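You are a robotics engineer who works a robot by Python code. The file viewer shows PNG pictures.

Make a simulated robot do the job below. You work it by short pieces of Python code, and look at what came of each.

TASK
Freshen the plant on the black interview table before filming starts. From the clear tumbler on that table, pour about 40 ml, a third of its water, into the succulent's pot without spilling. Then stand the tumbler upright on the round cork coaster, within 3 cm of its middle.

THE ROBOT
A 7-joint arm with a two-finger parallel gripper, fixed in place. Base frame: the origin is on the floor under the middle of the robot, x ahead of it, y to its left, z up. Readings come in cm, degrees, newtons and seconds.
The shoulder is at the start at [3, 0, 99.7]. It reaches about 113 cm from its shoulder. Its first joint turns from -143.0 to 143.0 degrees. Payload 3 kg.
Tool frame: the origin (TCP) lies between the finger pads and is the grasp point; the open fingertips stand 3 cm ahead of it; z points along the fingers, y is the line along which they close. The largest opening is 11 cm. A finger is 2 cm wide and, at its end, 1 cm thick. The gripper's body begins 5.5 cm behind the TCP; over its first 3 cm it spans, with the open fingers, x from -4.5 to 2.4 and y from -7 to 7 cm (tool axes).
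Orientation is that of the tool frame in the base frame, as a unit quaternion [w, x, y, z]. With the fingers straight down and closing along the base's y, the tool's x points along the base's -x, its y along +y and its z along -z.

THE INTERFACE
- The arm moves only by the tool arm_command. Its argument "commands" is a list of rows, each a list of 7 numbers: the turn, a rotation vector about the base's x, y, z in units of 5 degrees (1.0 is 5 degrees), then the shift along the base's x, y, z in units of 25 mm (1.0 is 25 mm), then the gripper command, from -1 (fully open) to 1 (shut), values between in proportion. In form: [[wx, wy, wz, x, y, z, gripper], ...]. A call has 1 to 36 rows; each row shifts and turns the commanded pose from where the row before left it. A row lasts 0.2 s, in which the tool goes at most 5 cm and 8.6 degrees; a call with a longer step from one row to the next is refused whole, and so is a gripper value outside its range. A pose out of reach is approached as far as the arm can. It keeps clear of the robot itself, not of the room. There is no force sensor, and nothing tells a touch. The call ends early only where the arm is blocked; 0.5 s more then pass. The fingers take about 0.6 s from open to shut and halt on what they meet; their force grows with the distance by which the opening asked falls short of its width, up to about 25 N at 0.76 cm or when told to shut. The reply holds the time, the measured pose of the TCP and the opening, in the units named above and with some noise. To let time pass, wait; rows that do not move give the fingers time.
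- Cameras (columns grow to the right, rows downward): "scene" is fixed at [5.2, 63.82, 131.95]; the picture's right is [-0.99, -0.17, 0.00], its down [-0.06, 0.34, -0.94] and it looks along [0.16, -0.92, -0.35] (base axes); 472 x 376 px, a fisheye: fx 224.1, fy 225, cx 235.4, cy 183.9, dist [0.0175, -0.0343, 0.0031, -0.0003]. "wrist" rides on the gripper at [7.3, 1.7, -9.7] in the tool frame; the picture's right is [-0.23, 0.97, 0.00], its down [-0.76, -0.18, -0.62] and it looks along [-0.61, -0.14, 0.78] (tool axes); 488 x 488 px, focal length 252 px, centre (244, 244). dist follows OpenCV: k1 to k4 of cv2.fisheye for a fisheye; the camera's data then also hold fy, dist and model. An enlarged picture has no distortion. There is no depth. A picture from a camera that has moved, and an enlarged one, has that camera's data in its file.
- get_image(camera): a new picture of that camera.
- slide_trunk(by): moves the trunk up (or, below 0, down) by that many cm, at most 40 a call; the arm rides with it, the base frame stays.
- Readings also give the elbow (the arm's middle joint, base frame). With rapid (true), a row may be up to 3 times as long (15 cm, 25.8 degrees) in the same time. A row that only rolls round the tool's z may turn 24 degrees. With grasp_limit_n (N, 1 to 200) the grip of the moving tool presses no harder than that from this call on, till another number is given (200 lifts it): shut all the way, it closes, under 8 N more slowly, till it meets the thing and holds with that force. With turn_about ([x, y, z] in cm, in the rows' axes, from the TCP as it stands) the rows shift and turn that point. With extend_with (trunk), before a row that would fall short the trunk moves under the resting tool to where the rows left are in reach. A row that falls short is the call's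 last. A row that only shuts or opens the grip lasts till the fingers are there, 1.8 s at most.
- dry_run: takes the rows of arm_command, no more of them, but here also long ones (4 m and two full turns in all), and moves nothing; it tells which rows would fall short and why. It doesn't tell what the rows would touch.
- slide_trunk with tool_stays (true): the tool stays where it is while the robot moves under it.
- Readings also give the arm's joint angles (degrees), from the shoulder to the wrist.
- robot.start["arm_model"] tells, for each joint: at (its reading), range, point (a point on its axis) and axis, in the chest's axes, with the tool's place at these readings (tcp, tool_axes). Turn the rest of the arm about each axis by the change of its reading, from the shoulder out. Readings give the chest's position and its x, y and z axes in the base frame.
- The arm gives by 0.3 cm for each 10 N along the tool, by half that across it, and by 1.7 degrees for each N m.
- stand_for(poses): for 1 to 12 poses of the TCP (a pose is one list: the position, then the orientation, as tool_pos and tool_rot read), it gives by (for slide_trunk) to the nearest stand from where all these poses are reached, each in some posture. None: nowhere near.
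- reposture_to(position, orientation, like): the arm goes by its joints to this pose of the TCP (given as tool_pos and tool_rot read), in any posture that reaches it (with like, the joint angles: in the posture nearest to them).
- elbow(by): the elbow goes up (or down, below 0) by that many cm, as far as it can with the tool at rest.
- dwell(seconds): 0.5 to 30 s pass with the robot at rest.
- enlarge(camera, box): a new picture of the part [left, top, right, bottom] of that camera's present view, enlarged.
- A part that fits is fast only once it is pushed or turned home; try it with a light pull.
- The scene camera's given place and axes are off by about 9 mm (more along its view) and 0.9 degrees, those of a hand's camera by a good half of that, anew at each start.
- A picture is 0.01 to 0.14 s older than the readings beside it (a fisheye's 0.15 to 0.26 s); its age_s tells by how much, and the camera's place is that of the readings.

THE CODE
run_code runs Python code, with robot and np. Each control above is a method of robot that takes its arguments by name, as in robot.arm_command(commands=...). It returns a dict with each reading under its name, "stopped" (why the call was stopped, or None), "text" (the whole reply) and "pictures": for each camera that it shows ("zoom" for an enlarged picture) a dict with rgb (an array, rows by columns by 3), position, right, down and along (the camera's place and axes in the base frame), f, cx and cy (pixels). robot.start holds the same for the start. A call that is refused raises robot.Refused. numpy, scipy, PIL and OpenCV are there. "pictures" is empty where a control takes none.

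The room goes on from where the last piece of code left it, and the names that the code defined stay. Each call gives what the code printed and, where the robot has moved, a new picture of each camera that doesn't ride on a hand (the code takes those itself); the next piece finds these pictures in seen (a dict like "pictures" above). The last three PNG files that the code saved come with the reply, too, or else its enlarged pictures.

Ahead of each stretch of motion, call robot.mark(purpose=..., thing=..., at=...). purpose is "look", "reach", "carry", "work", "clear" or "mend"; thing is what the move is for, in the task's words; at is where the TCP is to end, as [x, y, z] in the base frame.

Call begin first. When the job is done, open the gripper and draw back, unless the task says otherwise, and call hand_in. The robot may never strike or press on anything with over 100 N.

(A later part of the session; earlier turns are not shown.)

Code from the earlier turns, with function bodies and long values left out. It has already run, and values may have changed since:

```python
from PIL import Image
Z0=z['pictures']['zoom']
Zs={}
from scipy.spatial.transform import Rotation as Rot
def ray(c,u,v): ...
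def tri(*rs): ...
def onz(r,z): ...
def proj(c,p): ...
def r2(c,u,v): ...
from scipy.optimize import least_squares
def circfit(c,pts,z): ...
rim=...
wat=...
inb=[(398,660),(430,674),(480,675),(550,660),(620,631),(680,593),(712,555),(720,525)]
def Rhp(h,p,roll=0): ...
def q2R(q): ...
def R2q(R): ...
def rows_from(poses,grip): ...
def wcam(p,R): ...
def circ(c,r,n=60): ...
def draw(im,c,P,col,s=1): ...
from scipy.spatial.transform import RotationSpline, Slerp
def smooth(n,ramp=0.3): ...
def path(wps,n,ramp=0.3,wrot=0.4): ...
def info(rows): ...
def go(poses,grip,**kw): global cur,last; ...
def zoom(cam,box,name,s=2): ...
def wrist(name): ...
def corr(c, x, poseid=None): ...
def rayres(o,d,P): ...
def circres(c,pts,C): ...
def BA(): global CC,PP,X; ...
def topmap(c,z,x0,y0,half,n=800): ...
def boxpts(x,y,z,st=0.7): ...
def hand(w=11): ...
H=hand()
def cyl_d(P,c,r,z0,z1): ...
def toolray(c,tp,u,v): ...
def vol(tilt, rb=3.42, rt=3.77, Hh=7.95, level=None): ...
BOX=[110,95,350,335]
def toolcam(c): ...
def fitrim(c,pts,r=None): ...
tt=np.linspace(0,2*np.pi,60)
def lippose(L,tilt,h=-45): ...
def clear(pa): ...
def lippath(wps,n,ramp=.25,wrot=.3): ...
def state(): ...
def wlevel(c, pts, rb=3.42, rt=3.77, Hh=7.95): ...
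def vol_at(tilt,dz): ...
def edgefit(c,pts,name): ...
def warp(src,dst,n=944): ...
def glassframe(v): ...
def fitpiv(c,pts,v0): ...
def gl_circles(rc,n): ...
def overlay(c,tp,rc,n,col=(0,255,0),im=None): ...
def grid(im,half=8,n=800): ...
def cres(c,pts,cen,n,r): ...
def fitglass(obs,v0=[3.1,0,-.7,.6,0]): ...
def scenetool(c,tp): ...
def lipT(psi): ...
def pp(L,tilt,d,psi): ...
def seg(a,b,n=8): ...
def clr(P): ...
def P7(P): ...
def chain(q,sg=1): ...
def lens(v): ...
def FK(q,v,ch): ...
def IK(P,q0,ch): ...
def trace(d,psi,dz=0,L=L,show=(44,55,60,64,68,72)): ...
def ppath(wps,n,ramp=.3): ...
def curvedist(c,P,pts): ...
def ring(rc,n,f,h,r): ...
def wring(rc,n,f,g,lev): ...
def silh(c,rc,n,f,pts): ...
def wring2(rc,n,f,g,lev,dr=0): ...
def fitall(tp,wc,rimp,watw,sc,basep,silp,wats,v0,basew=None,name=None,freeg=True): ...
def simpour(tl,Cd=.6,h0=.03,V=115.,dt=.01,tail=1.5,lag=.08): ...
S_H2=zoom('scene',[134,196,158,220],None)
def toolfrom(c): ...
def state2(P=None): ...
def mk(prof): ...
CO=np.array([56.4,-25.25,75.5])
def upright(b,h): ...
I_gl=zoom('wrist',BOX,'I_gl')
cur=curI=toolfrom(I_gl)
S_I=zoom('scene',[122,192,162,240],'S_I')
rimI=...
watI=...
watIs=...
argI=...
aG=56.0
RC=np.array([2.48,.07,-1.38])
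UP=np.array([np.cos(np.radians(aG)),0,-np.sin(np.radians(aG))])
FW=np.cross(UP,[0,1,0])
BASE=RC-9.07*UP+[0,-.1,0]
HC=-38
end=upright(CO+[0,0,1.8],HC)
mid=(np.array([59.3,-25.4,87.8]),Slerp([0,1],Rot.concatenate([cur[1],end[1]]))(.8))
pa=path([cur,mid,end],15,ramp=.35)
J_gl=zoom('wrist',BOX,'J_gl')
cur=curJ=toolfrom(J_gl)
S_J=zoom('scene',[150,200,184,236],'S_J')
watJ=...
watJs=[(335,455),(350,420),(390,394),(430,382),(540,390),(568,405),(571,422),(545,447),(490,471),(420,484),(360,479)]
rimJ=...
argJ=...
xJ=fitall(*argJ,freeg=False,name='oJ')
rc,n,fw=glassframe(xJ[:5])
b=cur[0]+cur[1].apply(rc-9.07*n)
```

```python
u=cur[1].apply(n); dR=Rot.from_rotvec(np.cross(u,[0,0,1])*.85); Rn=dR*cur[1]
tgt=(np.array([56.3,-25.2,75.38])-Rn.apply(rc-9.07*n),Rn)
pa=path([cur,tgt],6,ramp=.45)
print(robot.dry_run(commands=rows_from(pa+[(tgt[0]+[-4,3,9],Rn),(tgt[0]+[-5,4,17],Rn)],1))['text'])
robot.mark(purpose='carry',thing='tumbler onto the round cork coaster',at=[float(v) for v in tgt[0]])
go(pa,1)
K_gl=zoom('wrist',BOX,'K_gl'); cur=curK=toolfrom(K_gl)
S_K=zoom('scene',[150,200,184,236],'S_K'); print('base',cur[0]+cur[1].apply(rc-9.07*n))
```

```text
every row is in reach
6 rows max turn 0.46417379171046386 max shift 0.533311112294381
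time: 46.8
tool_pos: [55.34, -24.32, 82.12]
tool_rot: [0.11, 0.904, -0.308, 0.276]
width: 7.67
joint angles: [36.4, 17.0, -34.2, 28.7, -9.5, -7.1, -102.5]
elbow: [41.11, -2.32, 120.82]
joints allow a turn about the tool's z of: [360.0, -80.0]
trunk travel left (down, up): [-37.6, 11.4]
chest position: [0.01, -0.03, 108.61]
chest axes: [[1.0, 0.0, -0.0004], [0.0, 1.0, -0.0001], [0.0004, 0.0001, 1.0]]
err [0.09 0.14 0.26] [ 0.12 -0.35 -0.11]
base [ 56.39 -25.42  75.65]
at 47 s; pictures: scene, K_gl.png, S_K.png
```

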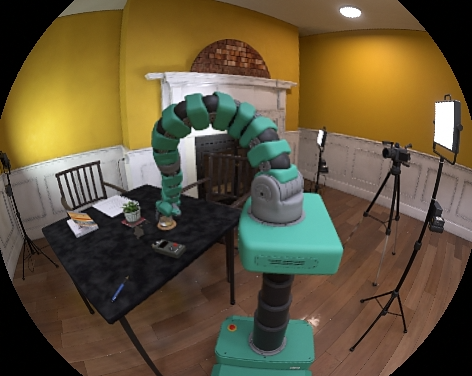

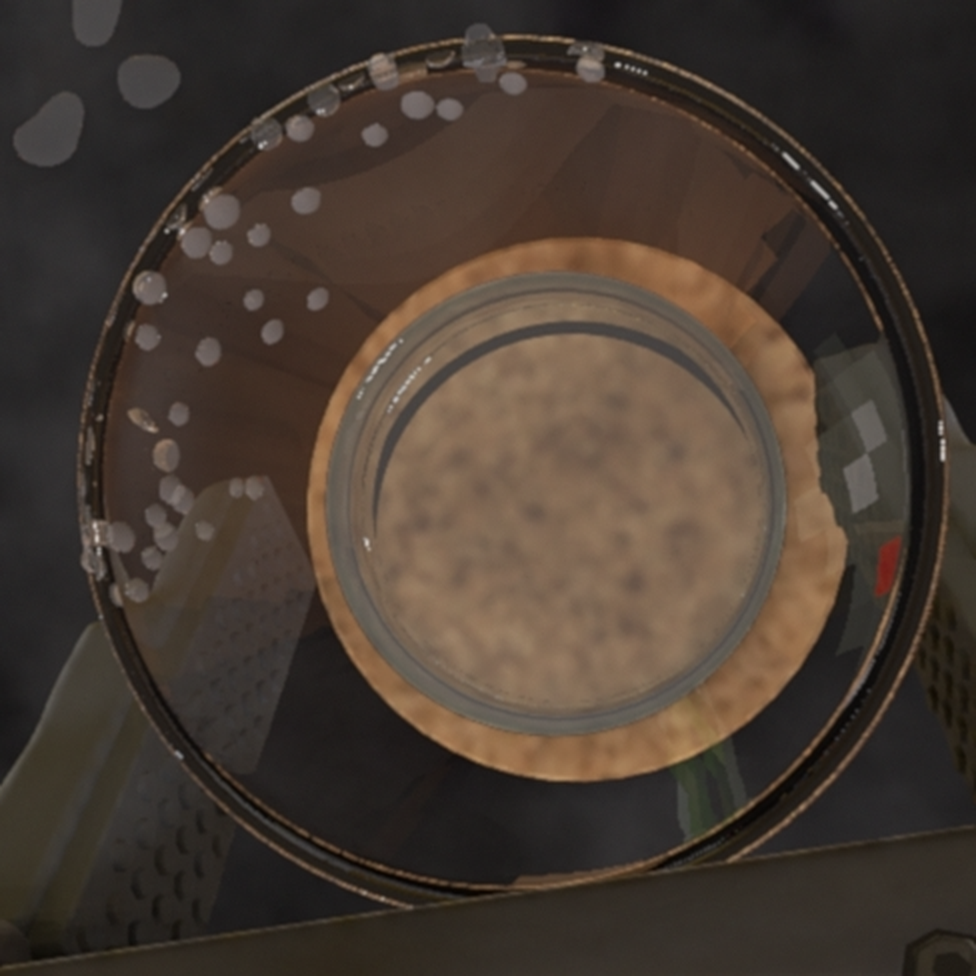

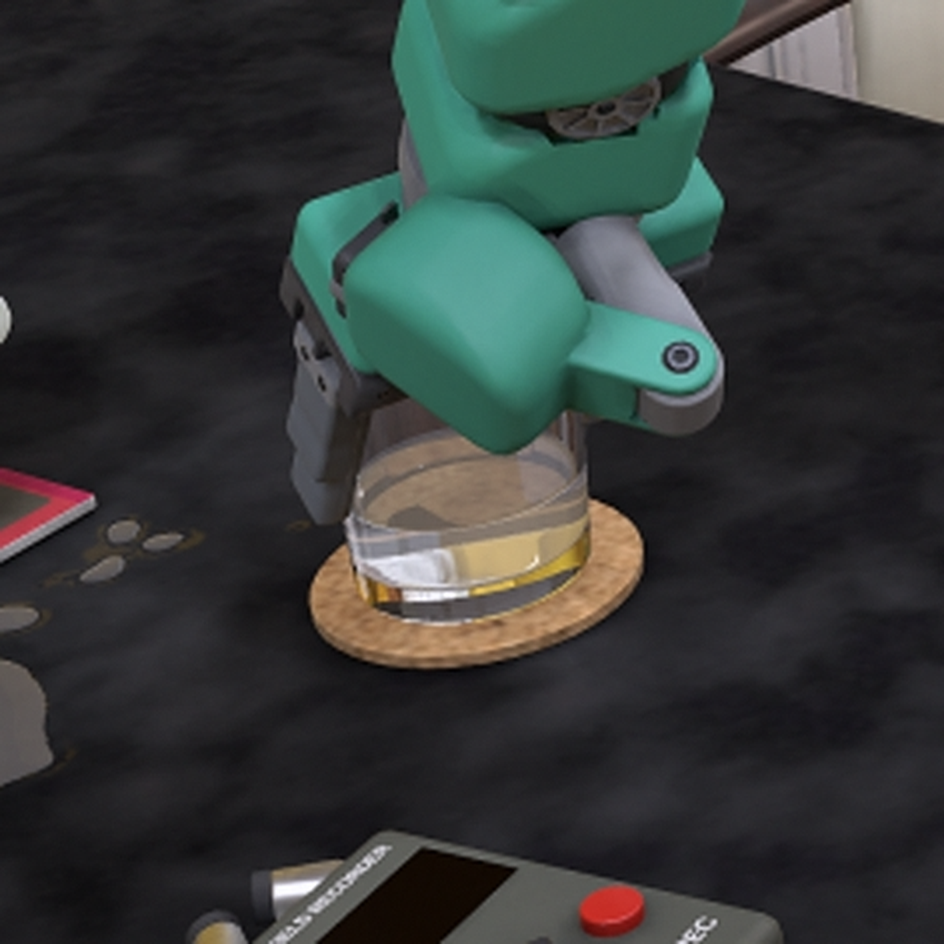

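```python
zt=cur[1].apply([0,0,1]); p0=cur[0]-[0,0,.12]
endp=p0+[-4.8,3.8,17]
ret=path([(p0,cur[1]),(p0-5*zt+[0,0,1],cur[1]),(endp,cur[1])],11,ramp=.35)
for p,R in ret[:6]: print(round(cyl_d(p+R.apply(H),np.array([56.35,-25.3]),4.03,75.5,84.65),2),end=' ')
poses=[cur,(p0,cur[1]),(p0,cur[1])]+ret[1:]
print(robot.dry_run(commands=rows_from(poses,-1))['text'])
robot.mark(purpose='clear',thing='tumbler on the coaster',at=[float(v) for v in endp])
go(poses,[1]+[-1]*(len(poses)-2))
WL=wrist('wL'); S_L=zoom('scene',[115,192,190,258],'S_L'); S_L2=zoom('scene',[150,204,184,236],'S_L2')
```

```text
1.23 1.24 1.28 1.34 1.52 2.75 every row is in reach
13 rows max turn 0.0 max shift 2.5464383314487944
time: 50.0
tool_pos: [50.65, -20.64, 98.78]
tool_rot: [0.11, 0.904, -0.307, 0.275]
width: 10.97
joint angles: [18.8, 8.4, -16.6, 34.3, -25.1, -5.0, -112.6]
elbow: [34.85, -0.4, 138.69]
joints allow a turn about the tool's z of: [360.0, -110.0]
trunk travel left (down, up): [-38.1, 10.9]
chest position: [0.02, -0.04, 108.57]
chest axes: [[1.0, 0.0, -0.0006], [0.0, 1.0, 0.0], [0.0006, 0.0, 1.0]]
err [ 0.14  0.23 -0.23] [0.1  0.05 0.14]
at 50 s; pictures: scene, wL.png, S_L.png, S_L2.png
```

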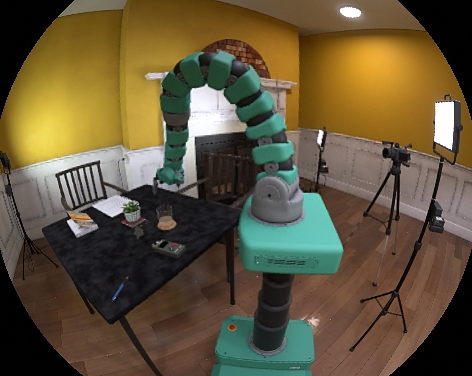

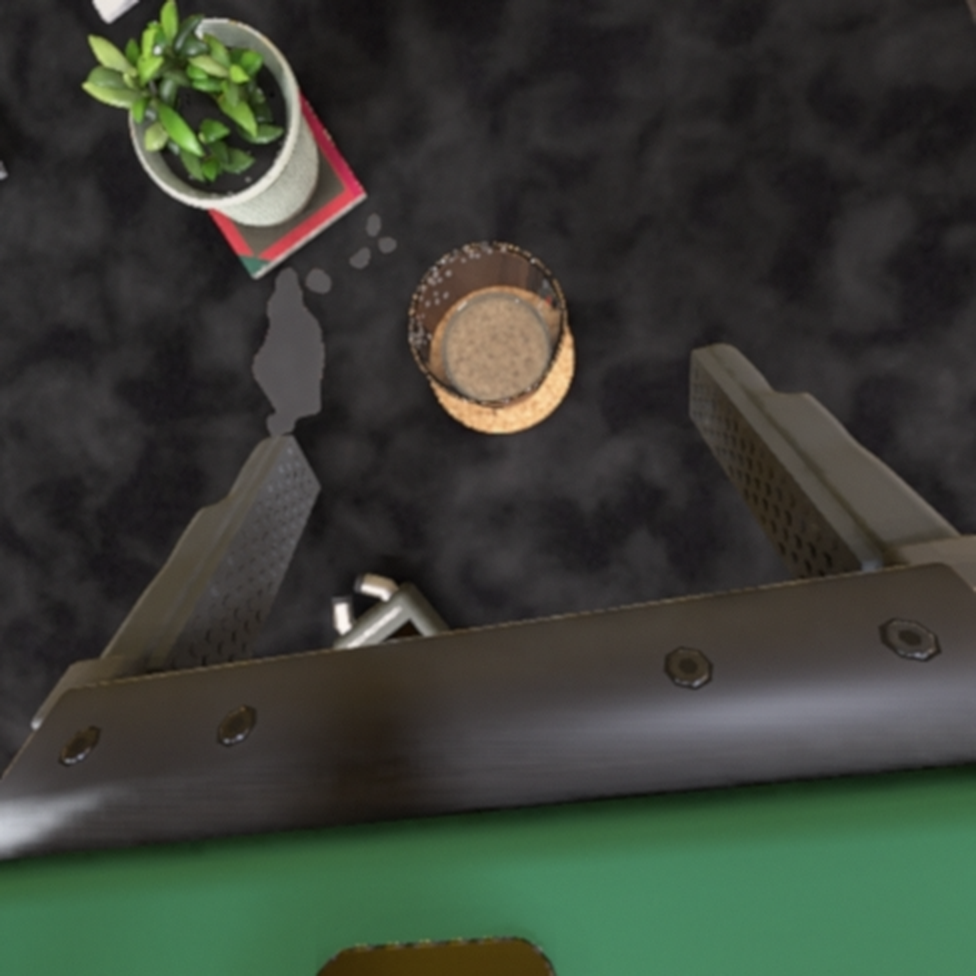

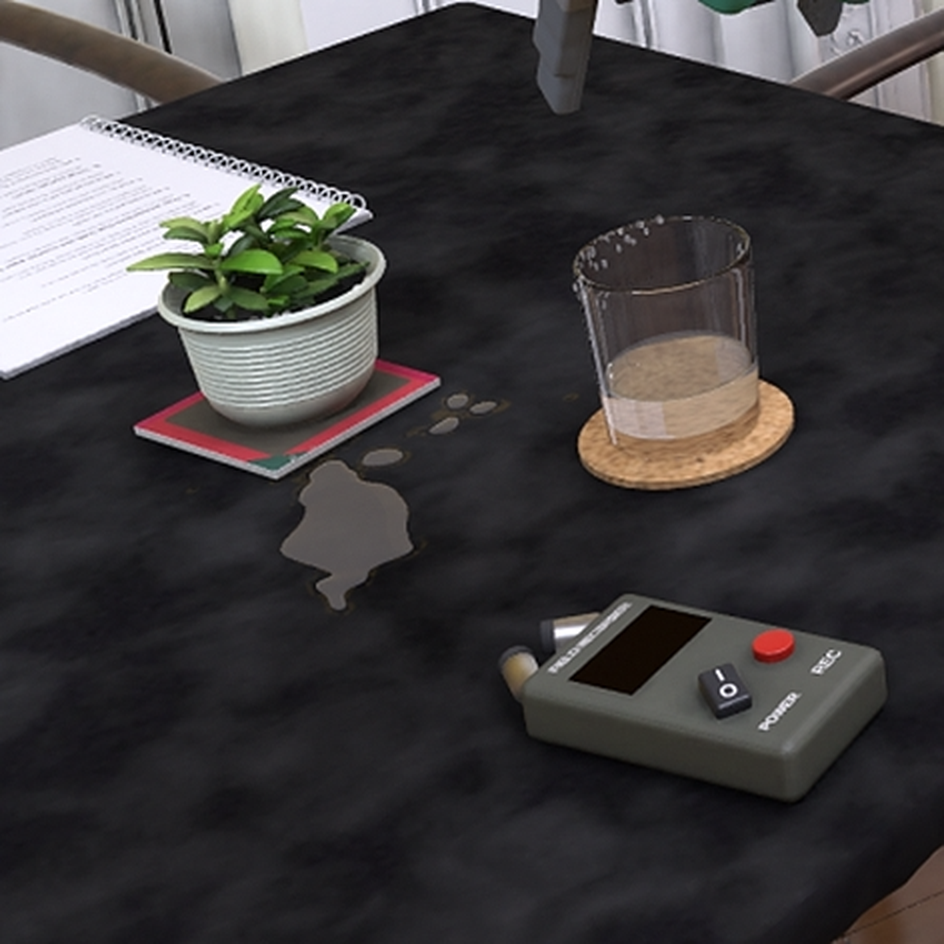

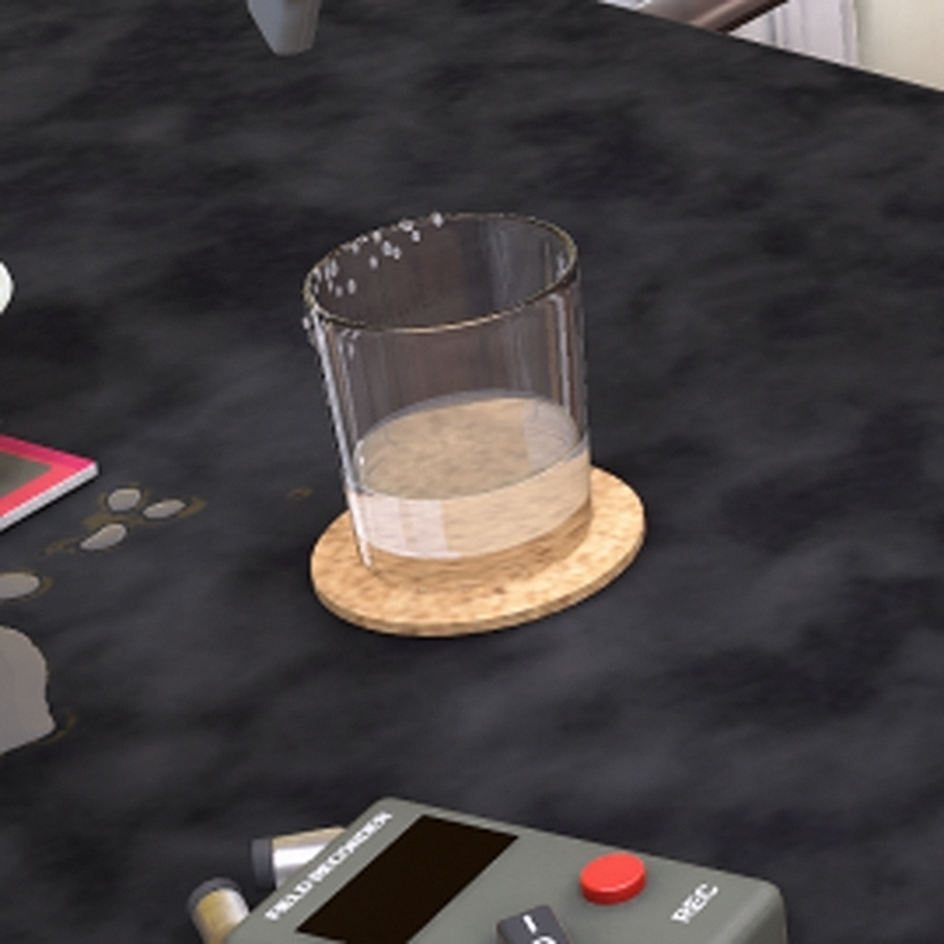

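```python
c=corr(S_L2,X[:12]); cw=corr(dict(WL,tool=toolfrom(WL)),X[:12])
print('rim',circfit(c,[(304,293),(320,262),(380,228),(470,212),(540,219),(578,250),(565,285),(500,318),(420,333),(345,328)],84.6),circfit(cw,[(490,241),(440,258),(410,310),(418,365),(455,398),(500,406),(545,380),(567,325),(550,272)],84.6))
print('coaster',circfit(c,[(310,570),(325,536),(610,472),(638,490),(645,515),(620,558),(550,600),(460,622),(380,620),(330,600)],75.5))
def fitz(c,pts,cen,r): return least_squares(lambda z:circres(c,pts,np.array([*cen,z[0],r])),[78]).x[0]
cen=circfit(c,[(304,293),(320,262),(380,228),(470,212),(540,219),(578,250),(565,285),(500,318),(420,333),(345,328)],84.6)[0][:2]
print('depth now',fitz(c,[(365,492),(420,500),(480,493),(540,472),(578,449)],cen,3.53)-fitz(c,[(375,549),(420,558),(480,553),(540,533),(580,507)],cen,3.45))
c0=corr(Zs['glass'],X[:12]); cen0=circfit(c0,rim,84.1)[0][:2]
print('depth at start',fitz(c0,wat[:6],cen0,3.58)-fitz(c0,inb[:6],cen0,3.45))
ZE=zoom('scene',[40,170,220,330],None)
Image.fromarray(np.hstack([Z0['rgb'][40:320,120:472],ZE['rgb'][40:320,120:472]])).resize((1408,560),Image.LANCZOS).save('cmp.png')
```

```text
rim (array([ 56.5 , -25.41,   4.1 ]), np.float64(0.1214581752305457)) (array([ 56.45, -25.37,   4.08]), np.float64(0.079067087921592))
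coaster (array([ 56.31, -25.17,   5.  ]), np.float64(0.10875733011293587))
depth now 2.04304417170151
depth at start 3.309886449386994
at 50 s; pictures: cmp.png
```

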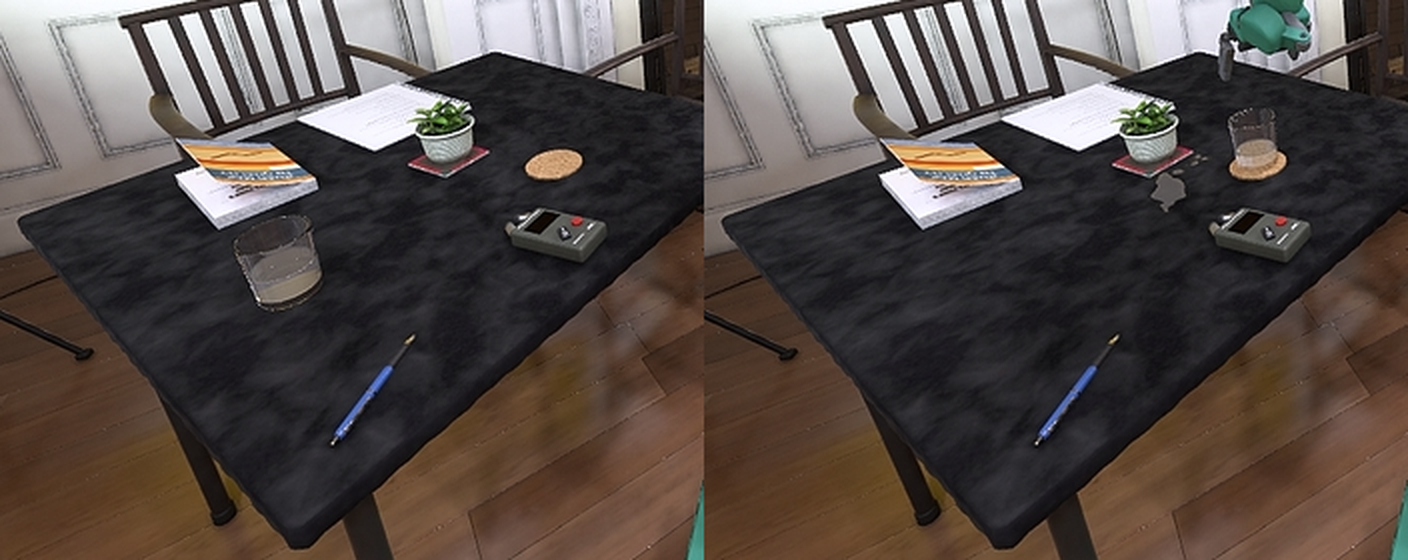

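Request:
hand_in()

```text
Handed in.
```

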